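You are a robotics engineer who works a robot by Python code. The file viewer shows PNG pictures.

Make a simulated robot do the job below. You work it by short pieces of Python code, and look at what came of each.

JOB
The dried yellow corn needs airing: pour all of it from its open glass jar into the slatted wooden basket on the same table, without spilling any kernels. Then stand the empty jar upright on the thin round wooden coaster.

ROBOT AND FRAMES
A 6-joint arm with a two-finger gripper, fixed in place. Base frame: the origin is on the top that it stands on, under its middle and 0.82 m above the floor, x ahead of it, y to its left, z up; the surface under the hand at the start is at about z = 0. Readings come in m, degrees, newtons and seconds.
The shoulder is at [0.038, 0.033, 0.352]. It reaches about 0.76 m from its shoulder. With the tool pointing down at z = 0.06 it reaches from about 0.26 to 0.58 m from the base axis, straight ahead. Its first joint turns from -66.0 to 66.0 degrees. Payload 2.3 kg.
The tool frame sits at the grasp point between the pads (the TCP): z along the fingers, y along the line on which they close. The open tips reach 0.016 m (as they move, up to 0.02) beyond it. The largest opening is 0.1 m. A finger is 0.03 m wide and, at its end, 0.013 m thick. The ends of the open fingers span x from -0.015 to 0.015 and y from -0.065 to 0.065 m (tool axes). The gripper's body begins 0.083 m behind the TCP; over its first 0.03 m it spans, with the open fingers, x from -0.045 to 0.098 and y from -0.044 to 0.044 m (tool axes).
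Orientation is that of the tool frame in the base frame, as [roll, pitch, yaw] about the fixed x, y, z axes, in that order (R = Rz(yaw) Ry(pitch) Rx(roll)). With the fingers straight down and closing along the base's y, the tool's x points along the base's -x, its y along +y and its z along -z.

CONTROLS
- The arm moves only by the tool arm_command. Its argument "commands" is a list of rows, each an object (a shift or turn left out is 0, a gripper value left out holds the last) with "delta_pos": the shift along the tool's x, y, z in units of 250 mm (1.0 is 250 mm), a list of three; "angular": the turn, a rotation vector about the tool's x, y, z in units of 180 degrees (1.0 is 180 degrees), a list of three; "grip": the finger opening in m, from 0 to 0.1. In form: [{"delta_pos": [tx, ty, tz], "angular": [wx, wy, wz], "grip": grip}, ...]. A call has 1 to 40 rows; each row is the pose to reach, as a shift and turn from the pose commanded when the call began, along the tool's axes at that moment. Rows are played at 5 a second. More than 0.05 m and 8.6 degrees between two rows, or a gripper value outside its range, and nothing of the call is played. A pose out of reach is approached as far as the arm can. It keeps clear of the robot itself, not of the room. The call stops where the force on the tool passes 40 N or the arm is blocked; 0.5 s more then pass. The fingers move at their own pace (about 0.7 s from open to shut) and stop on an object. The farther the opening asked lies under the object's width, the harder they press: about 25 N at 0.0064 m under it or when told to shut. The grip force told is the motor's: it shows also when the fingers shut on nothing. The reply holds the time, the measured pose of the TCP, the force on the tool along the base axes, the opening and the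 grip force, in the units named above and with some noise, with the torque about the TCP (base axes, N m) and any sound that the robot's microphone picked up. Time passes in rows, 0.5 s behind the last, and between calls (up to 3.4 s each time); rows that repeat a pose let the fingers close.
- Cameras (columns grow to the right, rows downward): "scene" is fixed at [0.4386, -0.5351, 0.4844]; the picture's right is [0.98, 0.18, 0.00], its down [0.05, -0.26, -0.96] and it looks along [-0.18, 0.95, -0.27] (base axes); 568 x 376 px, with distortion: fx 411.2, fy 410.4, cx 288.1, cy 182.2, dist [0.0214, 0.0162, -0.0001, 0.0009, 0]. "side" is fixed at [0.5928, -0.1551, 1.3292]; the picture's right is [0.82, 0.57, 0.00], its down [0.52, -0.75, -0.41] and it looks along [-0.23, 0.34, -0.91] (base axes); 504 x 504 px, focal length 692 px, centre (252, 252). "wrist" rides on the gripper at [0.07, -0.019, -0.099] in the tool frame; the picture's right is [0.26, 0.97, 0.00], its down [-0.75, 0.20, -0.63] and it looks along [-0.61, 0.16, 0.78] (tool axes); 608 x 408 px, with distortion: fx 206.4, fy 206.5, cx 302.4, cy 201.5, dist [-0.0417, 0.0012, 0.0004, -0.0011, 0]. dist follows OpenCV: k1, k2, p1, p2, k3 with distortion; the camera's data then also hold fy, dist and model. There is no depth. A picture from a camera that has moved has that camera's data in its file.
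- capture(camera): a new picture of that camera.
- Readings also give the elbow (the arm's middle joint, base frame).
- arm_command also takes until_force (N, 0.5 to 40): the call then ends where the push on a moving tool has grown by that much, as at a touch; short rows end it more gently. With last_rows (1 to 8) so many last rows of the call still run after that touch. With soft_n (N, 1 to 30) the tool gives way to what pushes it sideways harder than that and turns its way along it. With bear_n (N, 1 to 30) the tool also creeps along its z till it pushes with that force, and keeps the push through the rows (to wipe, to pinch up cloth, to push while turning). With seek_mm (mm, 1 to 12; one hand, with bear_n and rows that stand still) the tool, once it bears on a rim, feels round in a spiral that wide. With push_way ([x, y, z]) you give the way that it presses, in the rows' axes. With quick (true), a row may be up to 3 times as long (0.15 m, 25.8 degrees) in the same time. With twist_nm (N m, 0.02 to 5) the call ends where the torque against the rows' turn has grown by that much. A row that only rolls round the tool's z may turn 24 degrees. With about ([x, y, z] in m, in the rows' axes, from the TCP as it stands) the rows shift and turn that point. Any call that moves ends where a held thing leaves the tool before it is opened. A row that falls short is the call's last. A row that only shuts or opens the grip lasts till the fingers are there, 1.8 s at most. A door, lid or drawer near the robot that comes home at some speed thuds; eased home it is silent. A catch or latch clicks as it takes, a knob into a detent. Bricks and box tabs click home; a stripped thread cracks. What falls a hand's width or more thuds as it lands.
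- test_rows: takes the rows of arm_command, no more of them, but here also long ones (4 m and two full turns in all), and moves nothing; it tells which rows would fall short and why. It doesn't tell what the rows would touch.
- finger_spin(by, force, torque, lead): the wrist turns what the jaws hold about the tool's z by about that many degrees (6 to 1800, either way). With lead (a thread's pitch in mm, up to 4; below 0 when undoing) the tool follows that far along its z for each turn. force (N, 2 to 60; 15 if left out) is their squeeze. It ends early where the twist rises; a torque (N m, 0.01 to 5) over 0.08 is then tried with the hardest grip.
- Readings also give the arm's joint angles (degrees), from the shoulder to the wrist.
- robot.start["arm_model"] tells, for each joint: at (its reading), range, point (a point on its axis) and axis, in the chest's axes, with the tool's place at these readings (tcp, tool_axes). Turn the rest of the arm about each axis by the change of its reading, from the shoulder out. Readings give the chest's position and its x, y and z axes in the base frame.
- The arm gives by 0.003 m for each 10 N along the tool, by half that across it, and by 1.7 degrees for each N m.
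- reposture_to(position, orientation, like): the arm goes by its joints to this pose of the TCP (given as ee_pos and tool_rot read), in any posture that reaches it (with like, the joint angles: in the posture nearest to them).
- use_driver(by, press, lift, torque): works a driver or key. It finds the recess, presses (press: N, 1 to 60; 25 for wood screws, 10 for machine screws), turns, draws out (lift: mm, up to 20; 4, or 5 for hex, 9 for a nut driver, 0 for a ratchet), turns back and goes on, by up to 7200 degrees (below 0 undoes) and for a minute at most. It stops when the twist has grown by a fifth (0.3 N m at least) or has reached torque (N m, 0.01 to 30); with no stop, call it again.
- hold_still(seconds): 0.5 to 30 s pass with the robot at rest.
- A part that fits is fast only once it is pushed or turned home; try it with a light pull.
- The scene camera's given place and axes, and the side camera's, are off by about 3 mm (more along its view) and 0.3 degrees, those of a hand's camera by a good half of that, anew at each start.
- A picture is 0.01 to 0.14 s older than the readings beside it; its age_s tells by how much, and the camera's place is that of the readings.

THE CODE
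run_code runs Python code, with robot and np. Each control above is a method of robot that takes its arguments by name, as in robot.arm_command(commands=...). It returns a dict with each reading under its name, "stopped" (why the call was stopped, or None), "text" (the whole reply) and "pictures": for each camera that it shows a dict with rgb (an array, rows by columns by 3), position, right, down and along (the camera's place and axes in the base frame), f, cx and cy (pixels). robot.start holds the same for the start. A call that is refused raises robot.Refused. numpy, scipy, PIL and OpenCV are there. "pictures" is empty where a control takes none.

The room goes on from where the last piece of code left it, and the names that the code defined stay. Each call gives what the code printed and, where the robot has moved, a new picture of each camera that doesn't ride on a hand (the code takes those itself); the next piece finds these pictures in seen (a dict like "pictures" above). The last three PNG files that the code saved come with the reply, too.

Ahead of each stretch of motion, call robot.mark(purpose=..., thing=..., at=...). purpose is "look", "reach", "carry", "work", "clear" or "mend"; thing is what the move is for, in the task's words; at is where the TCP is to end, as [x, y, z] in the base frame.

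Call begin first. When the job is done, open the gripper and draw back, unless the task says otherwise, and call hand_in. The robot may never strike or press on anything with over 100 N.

Request:
begin()

```text
The code runs in /workdir/runs/start0.
time_s: 0.0
ee_pos: [0.2343, 0.2012, 0.4441]
tool_rot: [179.9, 0.0, -179.9]
contact_force: [-0.1, -0.8, 0.1]
wrist_torque: [-0.02, -0.02, 0.0]
finger_gap: 0.0999
grip_force: 0.2
joint angles: [-40.6, -2.2, 0.0, 96.8, 0.0, 85.3, 40.5]
elbow: [0.0492, 0.0429, 0.6517]
chest position: [-0.0001, -0.0014, 0.3518]
chest axes: [[1.0, 0.0, 0.0], [0.0, 1.0, 0.0], [0.0, 0.0, 1.0]]
at 0 s; pictures: scene, side
```

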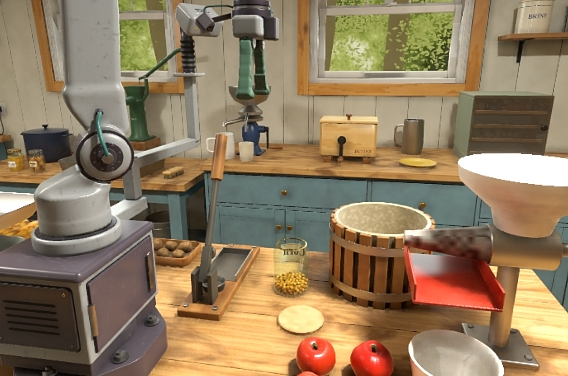

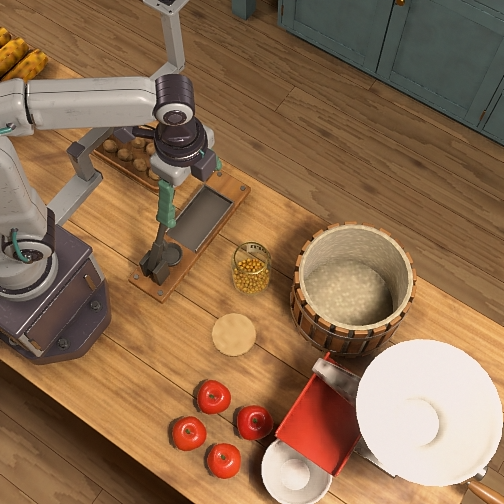

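```python
import cv2, json
from PIL import Image
print({k:v for k,v in robot.start.items() if k not in('pictures',)})
P=robot.start['pictures']
for k,p in P.items(): print(k,{a:b for a,b in p.items() if a!='rgb'})
def crop(p,box,s,name,grid=10):
    x0,y0,x1,y1=box
    im=cv2.resize(np.ascontiguousarray(p['rgb'][y0:y1,x0:x1]),None,fx=s,fy=s,interpolation=cv2.INTER_CUBIC)
    if grid:
        for x in range((x0//grid+1)*grid,x1,grid):
            X=int((x-x0+.5)*s); cv2.line(im,(X,0),(X,8),(0,255,255),1)
            if x%(2*grid)==0: cv2.putText(im,str(x),(X-12,20),0,.4,(0,255,255),1)
        for y in range((y0//grid+1)*grid,y1,grid):
            Y=int((y-y0+.5)*s); cv2.line(im,(0,Y),(8,Y),(0,255,255),1)
            if y%(2*grid)==0: cv2.putText(im,str(y),(10,Y+4),0,.4,(0,255,255),1)
    if name: Image.fromarray(im).save(name)
    return im
crop(P['scene'],(170,120,470,376),4,'a.png')
crop(P['side'],(120,170,430,400),4,'b.png')
w=robot.capture(camera='wrist')
print({a:b for a,b in w['pictures']['wrist'].items() if a!='rgb'})
W0=w['pictures']['wrist']
crop(W0,(0,0,608,408),2,'c.png',20)
```

```text
{'stopped': None, 'text': 'time_s: 0.0\nee_pos: [0.2343, 0.2012, 0.4441]\ntool_rot: [179.9, 0.0, -179.9]\ncontact_force: [-0.1, -0.8, 0.1]\nwrist_torque: [-0.02, -0.02, 0.0]\nfinger_gap: 0.0999\ngrip_force: 0.2\njoint angles: [-40.6, -2.2, 0.0, 96.8, 0.0, 85.3, 40.5]\nelbow: [0.0492, 0.0429, 0.6517]\nchest position: [-0.0001, -0.0014, 0.3518]\nchest axes: [[1.0, 0.0, 0.0], [0.0, 1.0, 0.0], [0.0, 0.0, 1.0]]', 'time_s': 0.0, 'ee_pos': [0.2343, 0.2012, 0.4441], 'tool_rot': [179.9, 0.0, -179.9], 'contact_force': [-0.1, -0.8, 0.1], 'wrist_torque': [-0.02, -0.02, 0.0], 'finger_gap': 0.0999, 'grip_force': 0.2, 'joint angles': [-40.6, -2.2, 0.0, 96.8, 0.0, 85.3, 40.5], 'elbow': [0.0492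, 0.0429, 0.6517], 'chest position': [-0.0001, -0.0014, 0.3518], 'chest axes': [[1.0, 0.0, 0.0], [0.0, 1.0, 0.0], [0.0, 0.0, 1.0]], 'arm_model': {'at': [-40.59, -2.22, 0.0, 96.78, 0.04, 85.35, 40.52], 'range': [[-64.0, 64.0], [-84.0, 118.0], [0.0, 0.0], [2.0, 147.0], [-164.0, 164.0], [-115.0, 115.0], [-172.0, 172.0]], 'point': [[0.0, 0.0, -0.112], [0.038, 0.0325, 0.0], [0.0354, 0.0303, 0.0891], [0.049, 0.042, 0.2978], [0.1095, 0.0938, 0.3176], [0.2346, 0.2009, 0.3044], [0.2346, 0.201, 0.2414]], 'axis': [[0.0, 0.0, -1.0], [-0.6506, 0.7594, 0.0], [0.0, 0.0, 0.0], [-0.6506, 0.7594, 0.0], [0.757, 0.6485, -0.0796], [-0.6505, 0.7595, 0.0007], [0.0007, 0.0015, -1.0]], 'slides': [False, False, False, False, False, False, False], 'tcp': [0.2347, 0.2013, 0.0914], 'tool_axes': [[-1.0, -0.001, -0.0007], [-0.001, 1.0, 0.0015], [0.0007, 0.0015, -1.0]]}}
scene {'position': array([ 0.4386, -0.5351,  0.4844]), 'right': array([0.9828, 0.1849, 0.    ]), 'down': array([ 0.0494, -0.2627, -0.9636]), 'along': array([-0.1782,  0.947 , -0.2673]), 'f': 411.2, 'cx': 288.1, 'cy': 182.2, 'fy': 410.4, 'dist': array([ 0.0214,  0.0162, -0.0001,  0.0009,  0.    ]), 'model': 'radial', 'age_s': 0.042}
wrist {'position': array([0.1637, 0.1816, 0.5426]), 'right': array([-2.596e-01,  9.657e-01,  7.000e-04]), 'down': array([0.749 , 0.2008, 0.6313]), 'along': array([ 0.6096,  0.1644, -0.7756]), 'f': 206.4, 'cx': 302.4, 'cy': 201.5, 'fy': 206.5, 'dist': array([-0.0417,  0.0012,  0.0004, -0.0011,  0.    ]), 'model': 'radial', 'age_s': 0.022}
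side {'position': array([ 0.5928, -0.1551,  1.3292]), 'right': array([0.8245, 0.5658, 0.    ]), 'down': array([ 0.5169, -0.7533, -0.4065]), 'along': array([-0.23  ,  0.3352, -0.9136]), 'f': 692.4, 'cx': 252.0, 'cy': 252.0, 'age_s': 0.04}
{'position': array([0.1637, 0.1816, 0.5426]), 'right': array([-2.596e-01,  9.657e-01,  7.000e-04]), 'down': array([0.749 , 0.2008, 0.6313]), 'along': array([ 0.6096,  0.1644, -0.7756]), 'f': 206.4, 'cx': 302.4, 'cy': 201.5, 'fy': 206.5, 'dist': array([-0.0417,  0.0012,  0.0004, -0.0011,  0.    ]), 'model': 'radial', 'age_s': 0.022}
at 0 s; pictures: a.png, b.png, c.png
```

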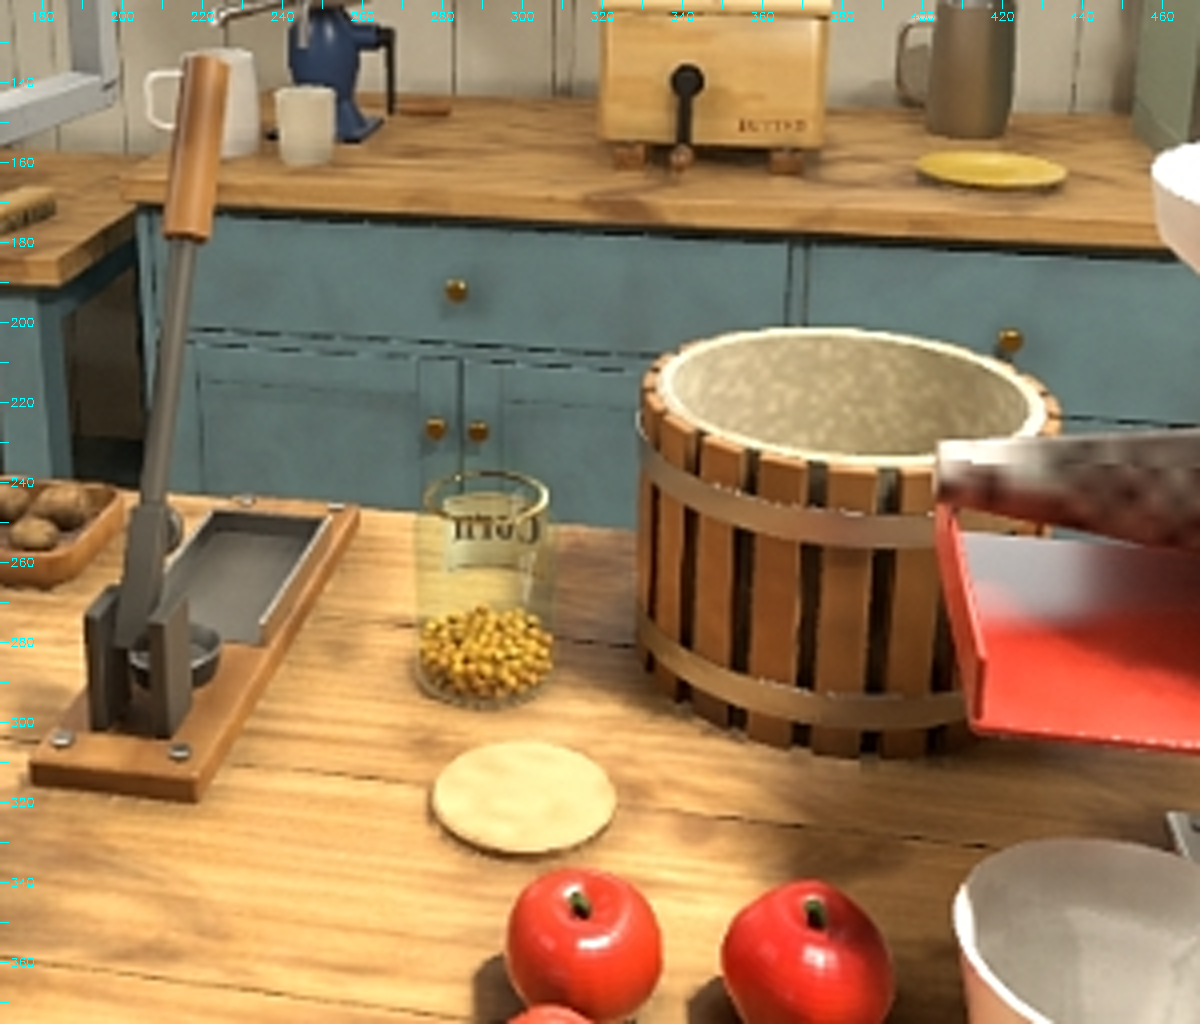

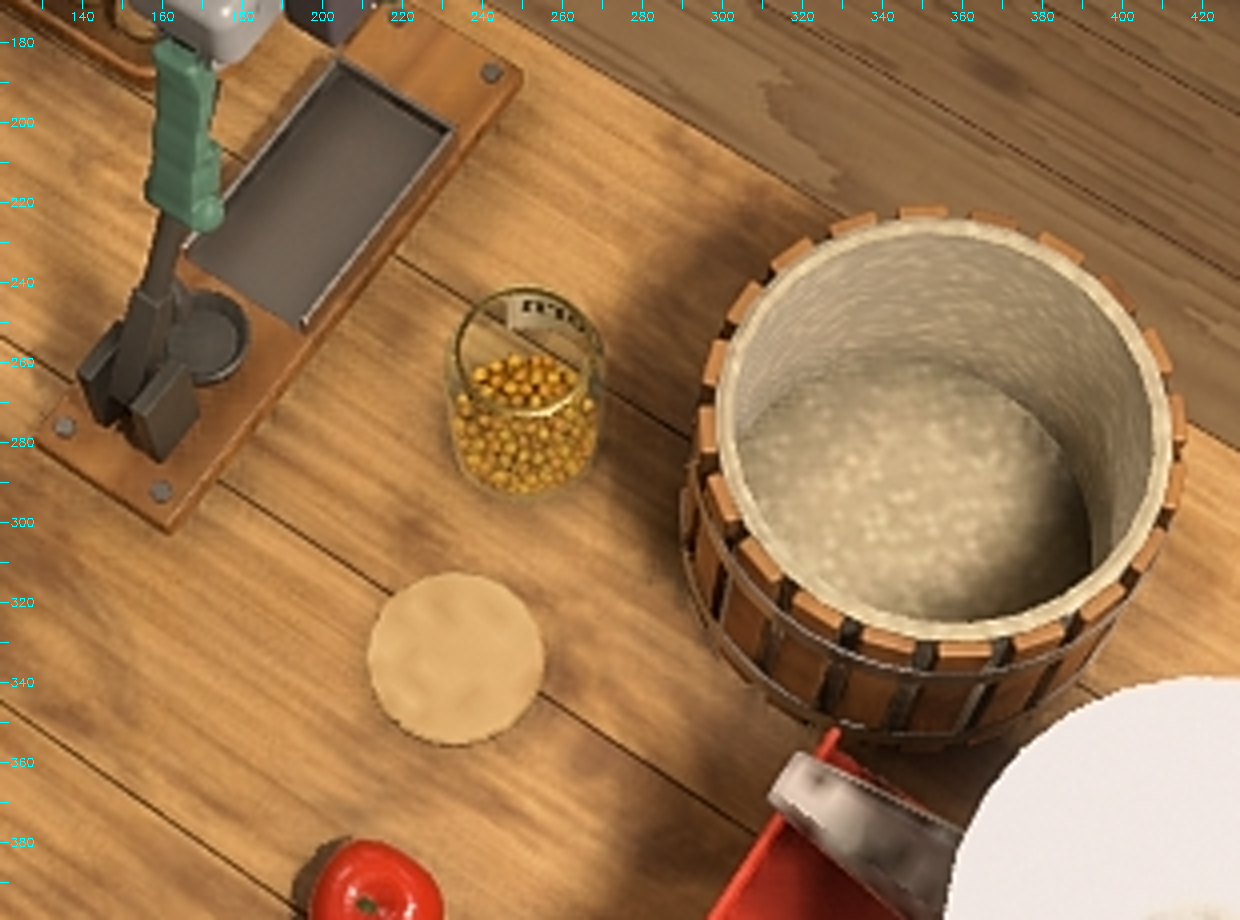

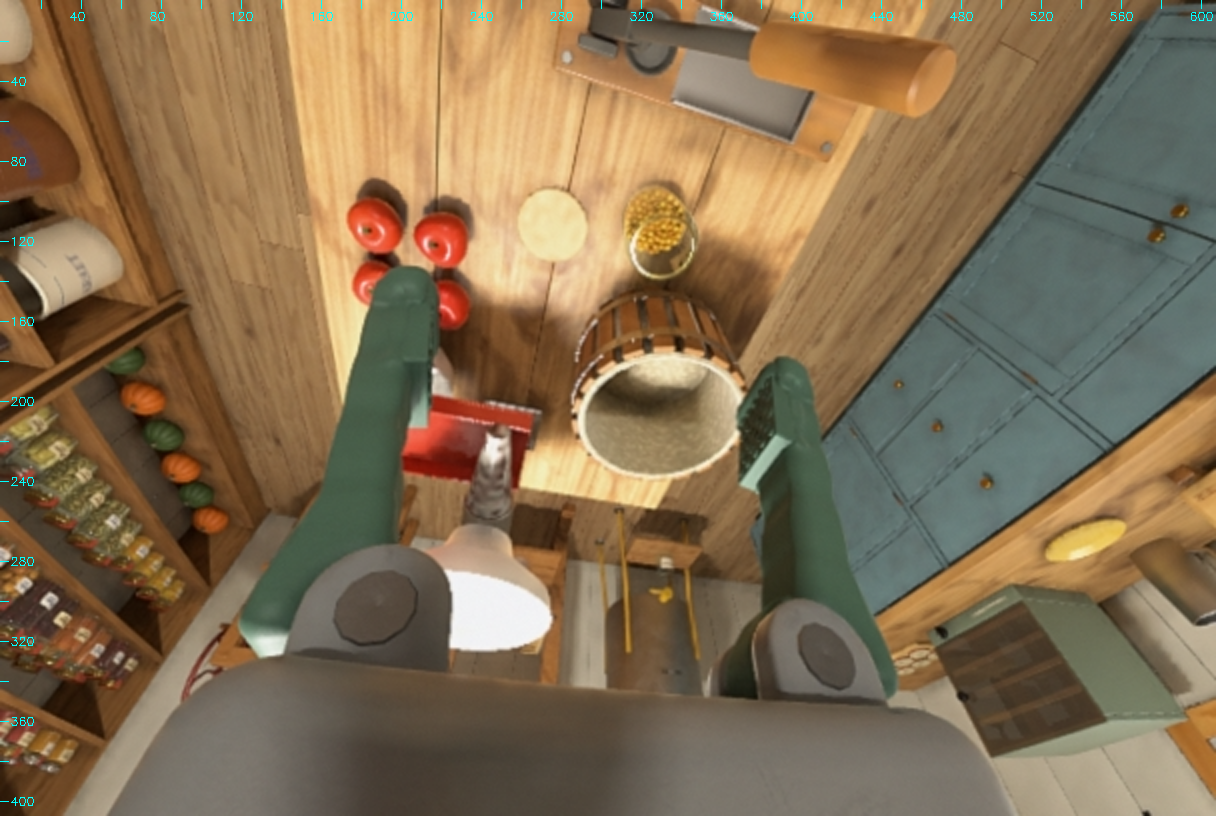

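```python
from scipy.spatial.transform import Rotation as Rot, Slerp
from scipy.optimize import least_squares
np.set_printoptions(precision=4,suppress=True,linewidth=160)
def Kd(p):
    return np.array([[p['f'],0,p['cx']],[0,p.get('fy',p['f']),p['cy']],[0,0,1.]]), np.array(p.get('dist',np.zeros(5)),float)
def Rc(p): return np.array([p['right'],p['down'],p['along']])
def proj(p,X):
    X=np.atleast_2d(X).astype(float); K,d=Kd(p)
    Xc=(X-p['position'])@Rc(p).T
    return cv2.projectPoints(Xc,np.zeros(3),np.zeros(3),K,d)[0].reshape(-1,2)
def ray(p,uv):
    K,d=Kd(p); n=cv2.undistortPoints(np.array([[uv]],float),K,d).ravel()
    v=Rc(p).T@np.array([n[0],n[1],1]); return np.array(p['position']),v/np.linalg.norm(v)
def onz(p,uv,z):
    o,v=ray(p,uv); return o+v*(z-o[2])/v[2]
def tri(*obs):
    A=np.zeros((3,3));b=np.zeros(3)
    for p,uv in obs:
        o,v=ray(p,uv);M=np.eye(3)-np.outer(v,v);A+=M;b+=M@o
    X=np.linalg.solve(A,b)
    return X,[np.round(proj(p,X)[0]-uv,1) for p,uv in obs]
S,T=P['scene'],P['side']
crop(S,(260,225,340,345),10,'a.png')
crop(T,(200,230,290,365),9,'b.png')
crop(W0,(250,80,380,245),7,'c.png')
```

```text
at 0 s; pictures: a.png, b.png, c.png
```

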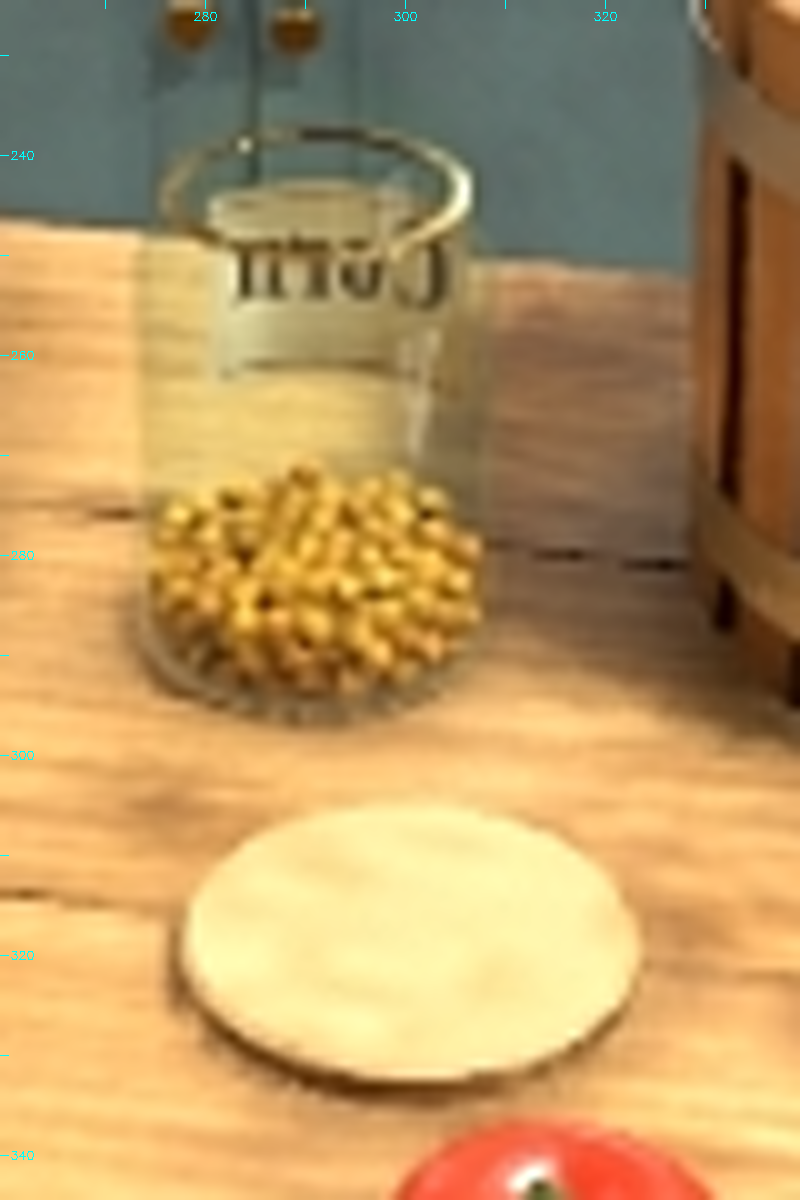

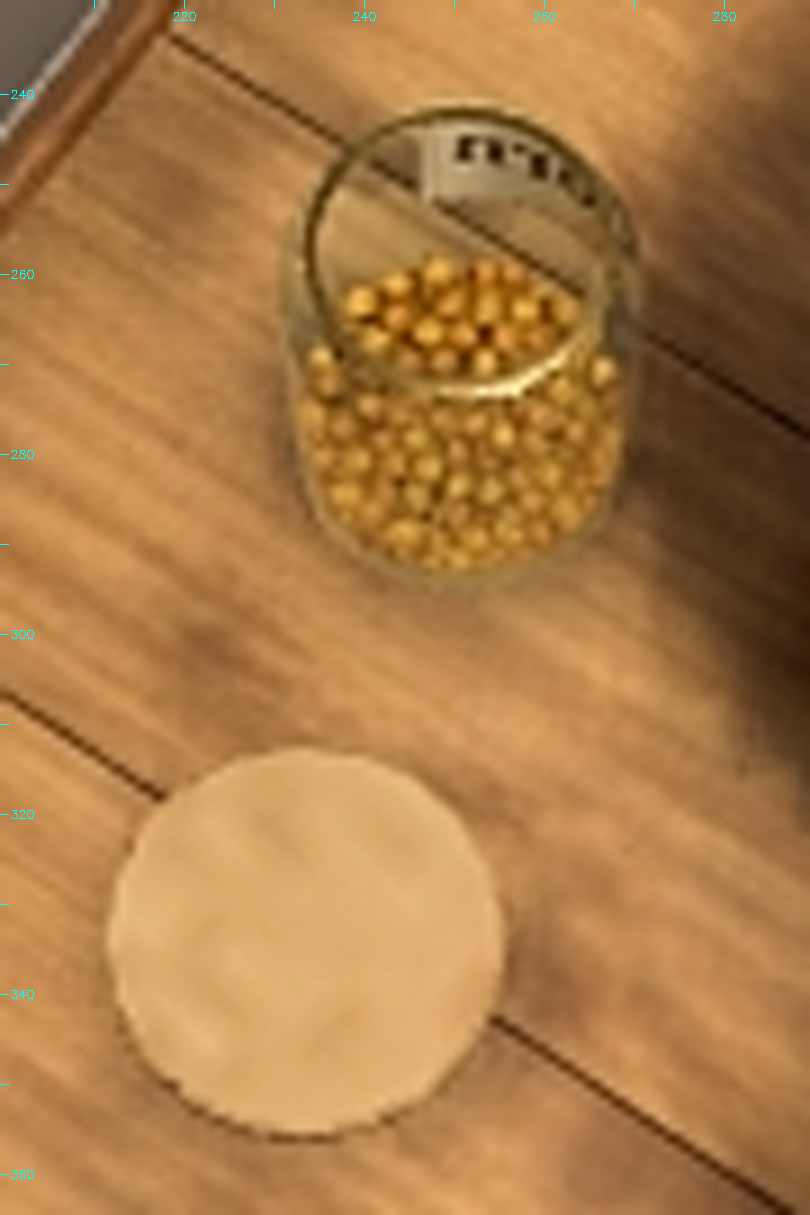

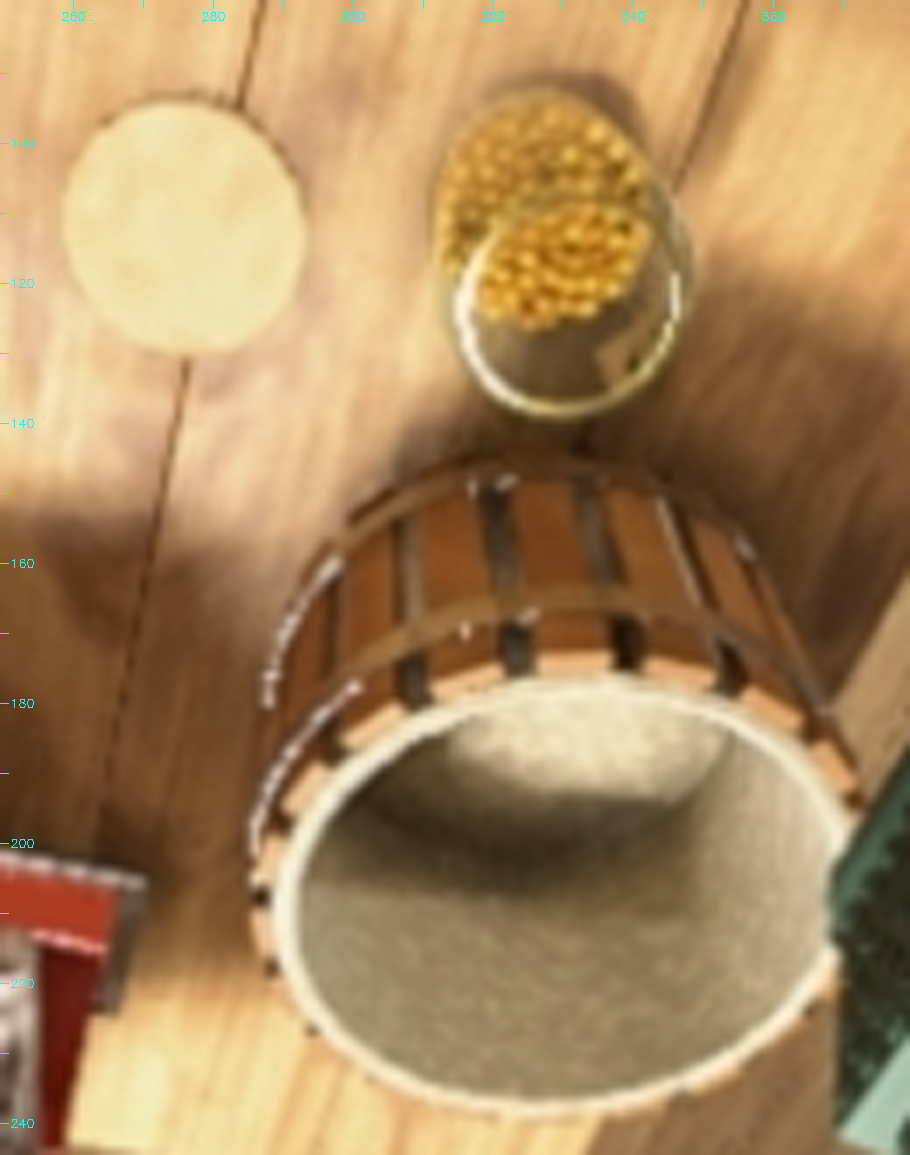

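```python
def un(pts,x0,y0,s): return [(x0+x/s-.5,y0+y/s-.5) for x,y in pts]
def circ(c,r,n=360):
    a=np.linspace(0,2*np.pi,n); return np.c_[c[0]+r*np.cos(a),c[1]+r*np.sin(a),np.full(n,c[2])]
def fitc(obs,x0):
    def f(x):
        out=[]
        for p,pts in obs:
            for uv in pts:
                X=onz(p,uv,x[2]); d=X[:2]-x[:2]; n=np.linalg.norm(d)
                Y=np.r_[x[:2]+d/n*x[3],x[2]]; t=np.r_[-d[1],d[0],0]/n
                a=proj(p,Y)[0]; b=proj(p,Y+1e-4*t)[0]-a; b/=np.linalg.norm(b)
                e=np.array(uv)-a
                out.append(b[0]*e[1]-b[1]*e[0])
        return out
    r=least_squares(f,x0,x_scale=.01); return r.x,np.round(r.fun,1)
print('jar rim',fitc([(S,un([(168,195),(315,130),(465,190),(400,247),(245,143),(215,238),(420,150)],260,225,10)),
 (T,un([(312,250),(460,114),(612,255),(480,388),(350,160),(570,160),(350,348),(560,362)],200,230,9)),
 (W0,un([(463,305),(560,411),(677,300),(580,198),(490,378),(640,378),(495,235)],250,80,7))],[.32,.25,.1,.03]))
print('coaster',fitc([(S,un([(183,940),(410,802),(640,945),(410,1080),(250,1035),(570,842),(260,835),(570,1040)],260,225,10)),
 (T,un([(108,940),(305,747),(505,940),(305,1133),(170,1080),(445,803),(165,803)],200,230,9)),
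 (W0,un([(63,215),(180,100),(306,235),(187,354),(245,120)],250,80,7))],[.32,.15,.0,.04]))
print('basket liner mid',fitc([(S,un([(660,392),(830,332),(1040,410),(860,458),(700,432),(720,345),(970,357)],170,120,4)),
 (T,un([(725,420),(940,226),(1163,430),(950,630),(790,280),(1100,285),(790,570),(1100,578)],120,170,4)),
 (W0,un([(285,900),(580,687),(540,1107),(360,760),(780,742),(360,1050),(760,1030)],250,80,7))],[.5,.25,.15,.1]))
print('jar base', [onz(S,uv,0) for uv in un([(140,635),(315,722),(487,630)],260,225,10)],[onz(T,uv,0) for uv in un([(288,440),(455,592),(630,440)],200,230,9)])
print('lever top',tri((S,un([(208,60)],170,120,4)[0]),(W0,un([(932,80)],0,0,2)[0])))
print('handle bottom',tri((S,un([(187,238)],170,120,4)[0]),(W0,un([(760,48)],0,0,2)[0])))
print('lever low',tri((S,un([(150,510)],170,120,4)[0]),(T,un([(152,295)],120,170,4)[0]),(W0,un([(628,28)],0,0,2)[0])))
print('board corner',tri((S,un([(197,783)],170,120,4)[0]),(T,un([(168,522)],120,170,4)[0])))
print('board corner2',tri((S,un([(358,508)],170,120,4)[0]),(T,un([(522,70)],120,170,4)[0])))
print('cone tip',tri((S,un([(940,470)],170,120,4)[0]),(T,un([(788,778)],120,170,4)[0])))
print('hopper',fitc([(S,[(458,163),(500,153),(540,155),(520,183),(480,175)]),(T,[(356,410),(430,339),(502,410),(430,484),(380,357)]),(W0,[(275,308),(245,325),(255,289)])],[.7,.1,.3,.1]))
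for n,a,b in [('apple1',(315,355),(213,397)),('apple2',(371,360),(254,422))]: print(n,tri((S,a),(T,b)))
crop(S,(0,0,300,260),4,'a.png');crop(T,(0,0,260,300),4,'b.png');crop(S,(380,130,568,376),4,'c.png')
```

```text
jar rim (array([0.2897, 0.2783, 0.1142, 0.032 ]), array([-0.9,  1.1,  1.5, -0.1,  0.3, -1.1,  1.2, -1.3,  0.3,  1.2, -0.2, -0.7,  0.8, -0.8,  1.1,  0.8, -2.4, -0.6,  2.1, -1.4, -2.3,  1.8]))
coaster (array([0.3301, 0.1612, 0.0131, 0.0444]), array([-1.1,  0.8,  1.2,  0.2, -0.6,  1.3,  0.1,  0.3, -1. , -0.4,  0.2,  0.1, -0.6, -0.3, -0.6,  0.7,  2.4, -1.3, -2.7,  1.7]))
basket liner mid (array([0.479 , 0.3401, 0.1647, 0.1001]), array([-0.6,  1.7,  2. , -2.3, -0.1,  0.4,  1.8, -1.2, -0.6,  0.2, -0.7, -1.8,  1.7,  0.2, -0.2,  0.8,  1.8, -2.2,  2.7,  1.2, -1.7, -3.1]))
jar base [array([0.2503, 0.2853, 0.    ]), array([0.2961, 0.2562, 0.    ]), array([0.3278, 0.3022, 0.    ])] [array([0.257 , 0.2594, 0.    ]), array([0.3097, 0.2505, 0.    ]), array([ 0.3217,  0.3038, -0.    ])]
lever top (array([0.1313, 0.3047, 0.3464]), [array([-1.4,  0.1]), array([-1.2,  4.7])])
handle bottom (array([0.1318, 0.2589, 0.2591]), [array([-1.5,  0. ]), array([-0.3,  3.7])])
lever low (array([0.1321, 0.1937, 0.1333]), [array([-0.6, -0.3]), array([-1.5,  1. ]), array([1.7, 2.7])])
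board corner (array([0.173 , 0.1363, 0.0168]), [array([-0.5, -0.1]), array([0.4, 0.2])])
board corner2 (array([0.1742, 0.4476, 0.0241]), [array([-0.1, -0. ]), array([0.1, 0. ])])
cone tip (array([0.5133, 0.1507, 0.2031]), [array([-0.3, -0.1]), array([0.2, 0.2])])
hopper (array([0.6907, 0.1521, 0.3321, 0.1034]), array([-1.3,  2. ,  2.5, -0.2, -0.4,  1.6,  0.5, -0.1, -0.2, -2.1, -0.1, -1.5,  4.6]))
apple1 (array([0.3754, 0.0335, 0.0348]), [array([-0.3, -0.1]), array([0.2, 0.2])])
apple2 (array([0.4645, 0.0388, 0.0348]), [array([-0.2, -0.1]), array([0.1, 0.1])])
at 0 s; pictures: a.png, b.png, c.png
```

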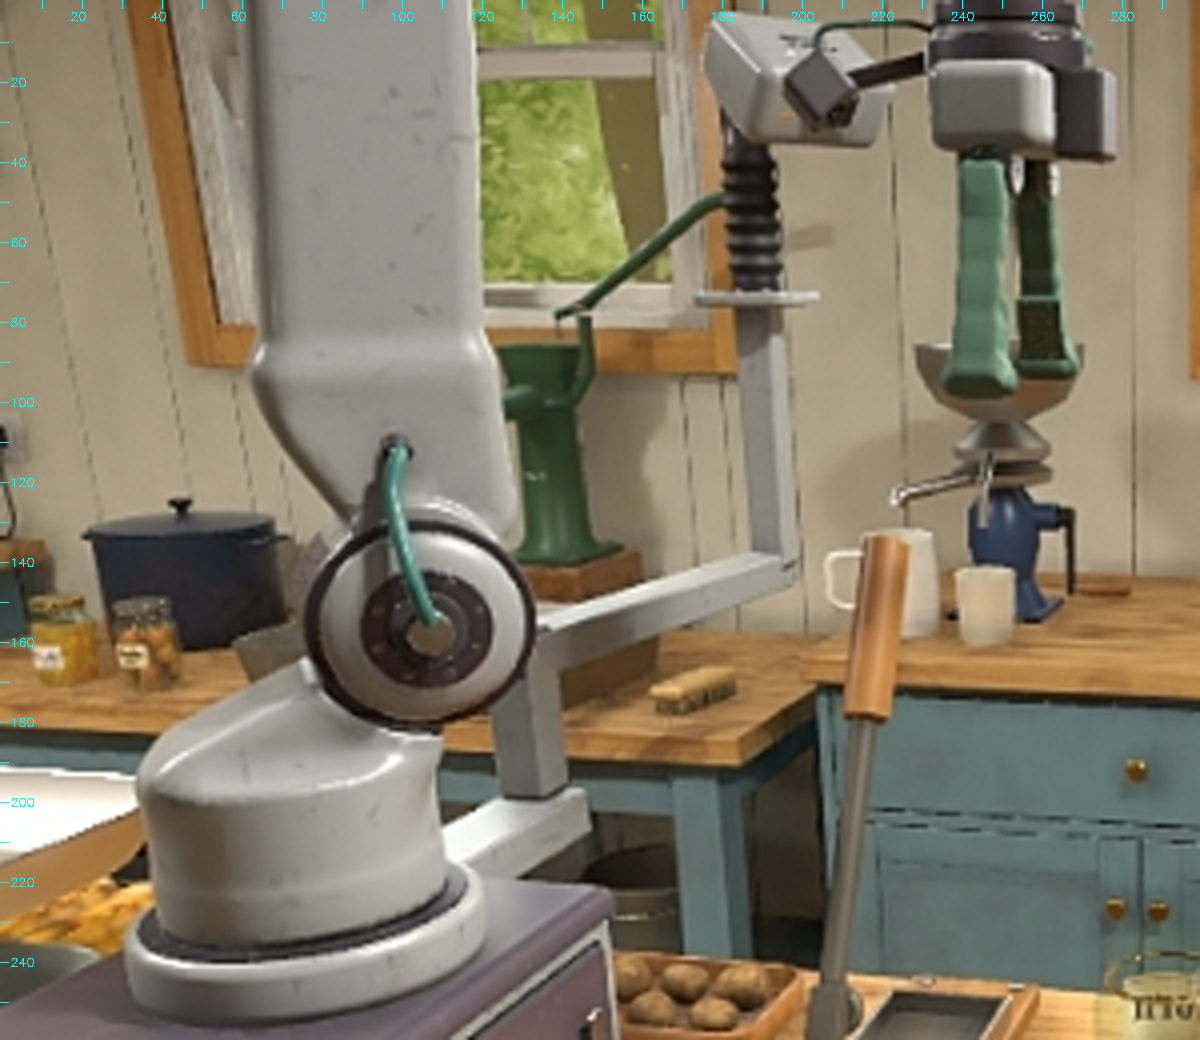

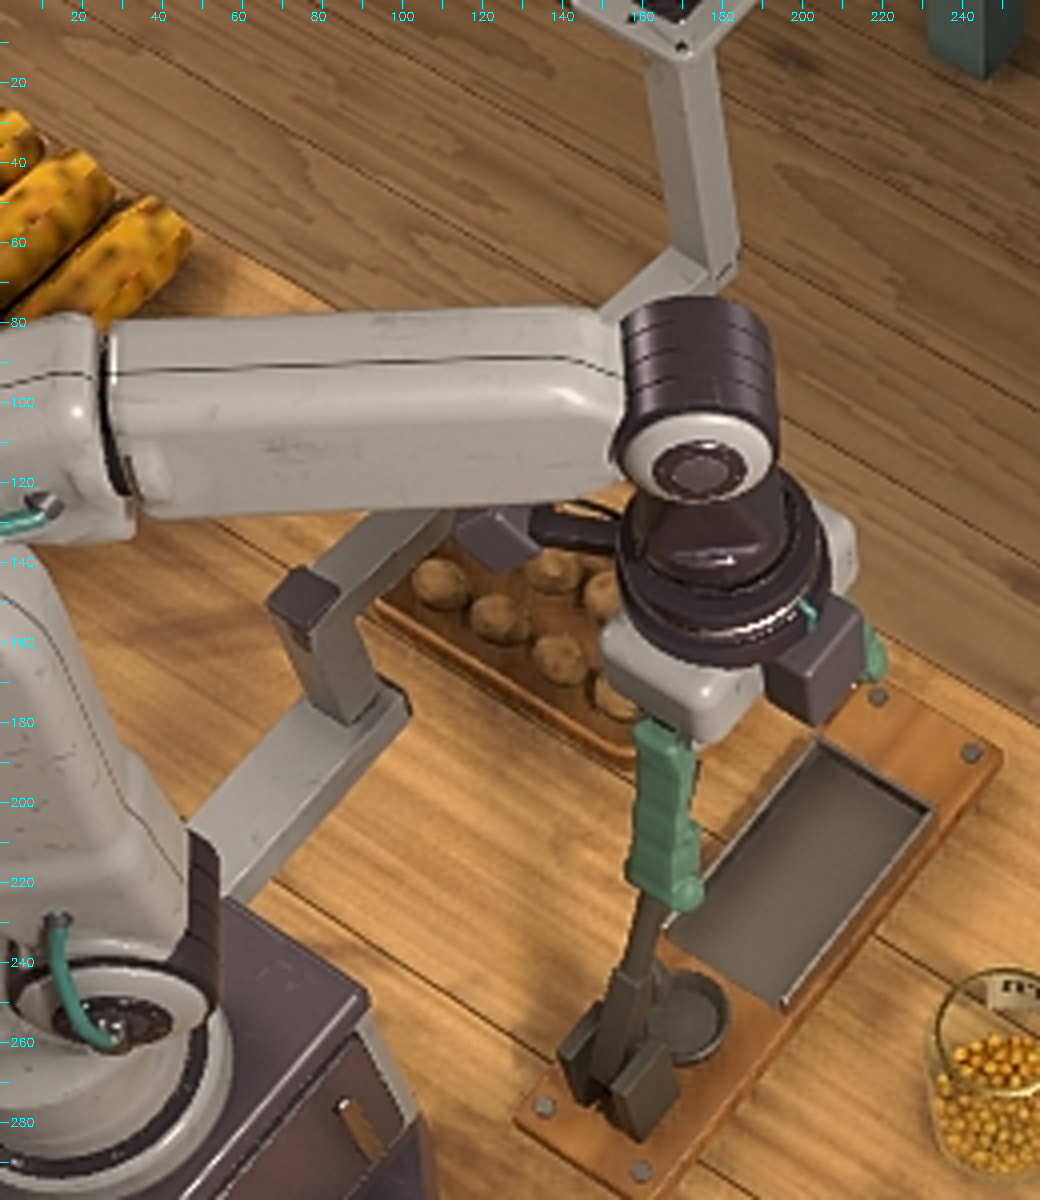

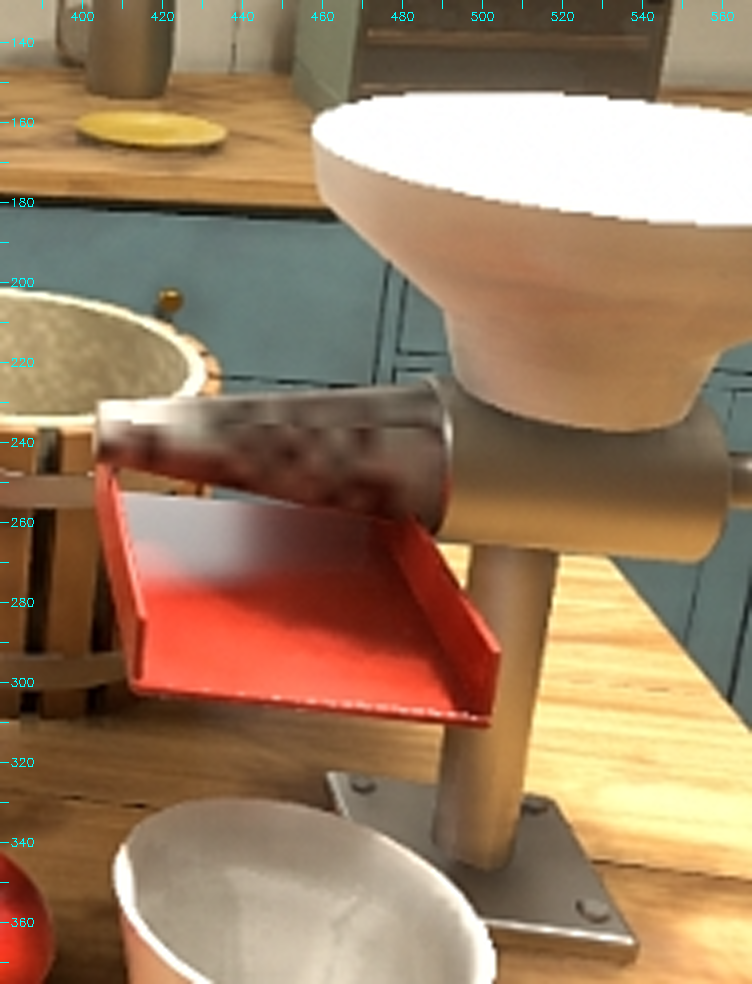

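```python
OB={'rim':[('S',un([(168,195),(315,130),(465,190),(400,247),(245,143),(215,238),(420,150)],260,225,10)),
 ('T',un([(312,250),(460,114),(612,255),(480,388),(350,160),(570,160),(350,348),(560,362)],200,230,9)),
 ('W',un([(463,305),(560,411),(677,300),(580,198),(490,378),(640,378),(495,235)],250,80,7))],
'coaster':[('S',un([(183,940),(410,802),(640,945),(410,1080),(250,1035),(570,842),(260,835),(570,1040)],260,225,10)),
 ('T',un([(108,940),(305,747),(505,940),(305,1133),(170,1080),(445,803),(165,803)],200,230,9)),
 ('W',un([(63,215),(180,100),(306,235),(187,354),(245,120)],250,80,7))],
'basket':[('S',un([(660,392),(830,332),(1040,410),(860,458),(700,432),(720,345),(970,357)],170,120,4)),
 ('T',un([(725,420),(940,226),(1163,430),(950,630),(790,280),(1100,285),(790,570),(1100,578)],120,170,4)),
 ('W',un([(285,900),(580,687),(540,1107),(360,760),(780,742),(360,1050),(760,1030)],250,80,7))]}
C={'S':S,'T':T,'W':W0}
X0={'rim':[.29,.28,.11,.03],'coaster':[.33,.16,0,.04],'basket':[.48,.34,.16,.1]}
for k in OB: print(k,fitc([(C[c],p) for c,p in OB[k][:2]],X0[k]))
AM=robot.start['arm_model']; chest=np.array([0,0,.352])
def fk(q):
    R=np.eye(3);t=np.zeros(3);pts=[]
    for i in range(7):
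        p=np.array(AM['point'][i]);a=np.array(AM['axis'][i]);pts.append(R@p+t+chest)
        if i==2: continue
        Ri=Rot.from_rotvec(a/np.linalg.norm(a)*np.radians(q[i]-AM['at'][i])).as_matrix()
        t=R@(p-Ri@p)+t;R=R@Ri
    return R@np.array(AM['tcp'])+t+chest,R@np.array(AM['tool_axes']).T,np.array(pts)
def ik(p,R,q0):
    idx=[0,1,3,4,5,6]
    def f(x):
        q=np.zeros(7);q[idx]=x;a,B,_=fk(q)
        return np.r_[(a-p)*5,Rot.from_matrix(B@R.T).as_rotvec()]
    r=least_squares(f,np.array(q0,float)[idx],method='lm');q=np.zeros(7);q[idx]=r.x
    return q,np.linalg.norm(r.fun)
def ori(head,pitch,roll=0):
    h,p=np.radians([head,pitch])
    z=np.array([np.cos(h)*np.cos(p),np.sin(h)*np.cos(p),-np.sin(p)])
    x=np.array([np.cos(h)*np.sin(p),np.sin(h)*np.sin(p),np.cos(p)])
    return np.c_[x,np.cross(z,x),z]@Rot.from_euler('z',roll,degrees=True).as_matrix()
for h in (70,80,90,100):
  for p in (15,20,30):
    for s in (1,-1):
        q,e=ik(np.array([.29,.28,.055]),ori(h,p),[-15,60,0,110,100*s,80,0])
        if q[5]>0 and abs(q[4])<180: print(h,p,q.round(0),round(e,4),fk(q)[2][5],fk(q)[2][3]);break
crop(W0,(100,110,470,360),3,'a.png')
crop(S,(185,0,295,110),9,'b.png')
```

```text
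rim (array([0.292 , 0.2793, 0.1156, 0.0321]), array([ 0.1,  0.3,  0.2,  0.3, -0.2,  0. ,  0.1, -0.1,  0.1, -0.1, -0.4,  0.1, -0.3,  0.1,  0.2]))
coaster (array([0.332 , 0.1611, 0.0142, 0.0443]), array([-0.1,  0.4,  0.3,  0.6,  0.2,  0.5,  0.1,  0.2, -0.2,  0. , -0.5, -0.3, -0.4, -0.5,  0.2]))
basket (array([0.4807, 0.3396, 0.1679, 0.0997]), array([ 0.6,  0.6,  1. , -0.8,  1.5, -0.5,  0.5, -0.2, -0.5, -0.6, -0.7, -1.1,  1.2,  0.9, -0.8]))
70 15 [-22.  90.   0. 124. 133.  98. -24.] 0.0 [0.2195 0.0867 0.1101] [0.3229 0.1275 0.3278]
70 20 [-23.  86.   0. 126. 136.  93. -23.] 0.0 [0.2214 0.0919 0.1278] [0.3215 0.1334 0.3469]
70 30 [-25.  78.   0. 131. 142.  82. -20.] 0.0 [0.2268 0.1067 0.1615] [0.3133 0.1473 0.3865]
80 15 [-17.  87.   0. 119. 120.  88. -23.] 0.0 [0.2542 0.0774 0.1101] [0.3329 0.1013 0.3403]
80 20 [-18.  84.   0. 122. 123.  83. -22.] 0.0 [0.2551 0.0829 0.1278] [0.3311 0.1075 0.3589]
80 30 [-21.  77.   0. 126. 129.  73. -20.] 0.0 [0.2579 0.0983 0.1615] [0.3223 0.1229 0.396 ]
90 15 [-14.  85.   0. 112. 108.  80. -17.] 0.0 [0.2899 0.0743 0.1101] [0.3373 0.0863 0.3496]
90 20 [-15.  82.   0. 115. 111.  75. -17.] 0.0 [0.2899 0.0798 0.1278] [0.3353 0.0923 0.3677]
90 30 [-18.  75.   0. 120. 116.  66. -16.] 0.0 [0.2899 0.0955 0.1615] [0.3265 0.1076 0.4028]
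100 15 [-13.  85.   0. 105.  96.  76. -10.] 0.0 [0.3256 0.0774 0.1101] [0.3387 0.0804 0.3541]
100 20 [-14.  81.   0. 108.  98.  71. -10.] 0.0 [0.3246 0.0829 0.1278] [0.3367 0.0859 0.3719]
100 30 [-17.  75.   0. 113. 101.  61.  -9.] 0.0 [0.3219 0.0983 0.1615] [0.3283 0.1002 0.4058]
at 0 s; pictures: a.png, b.png
```

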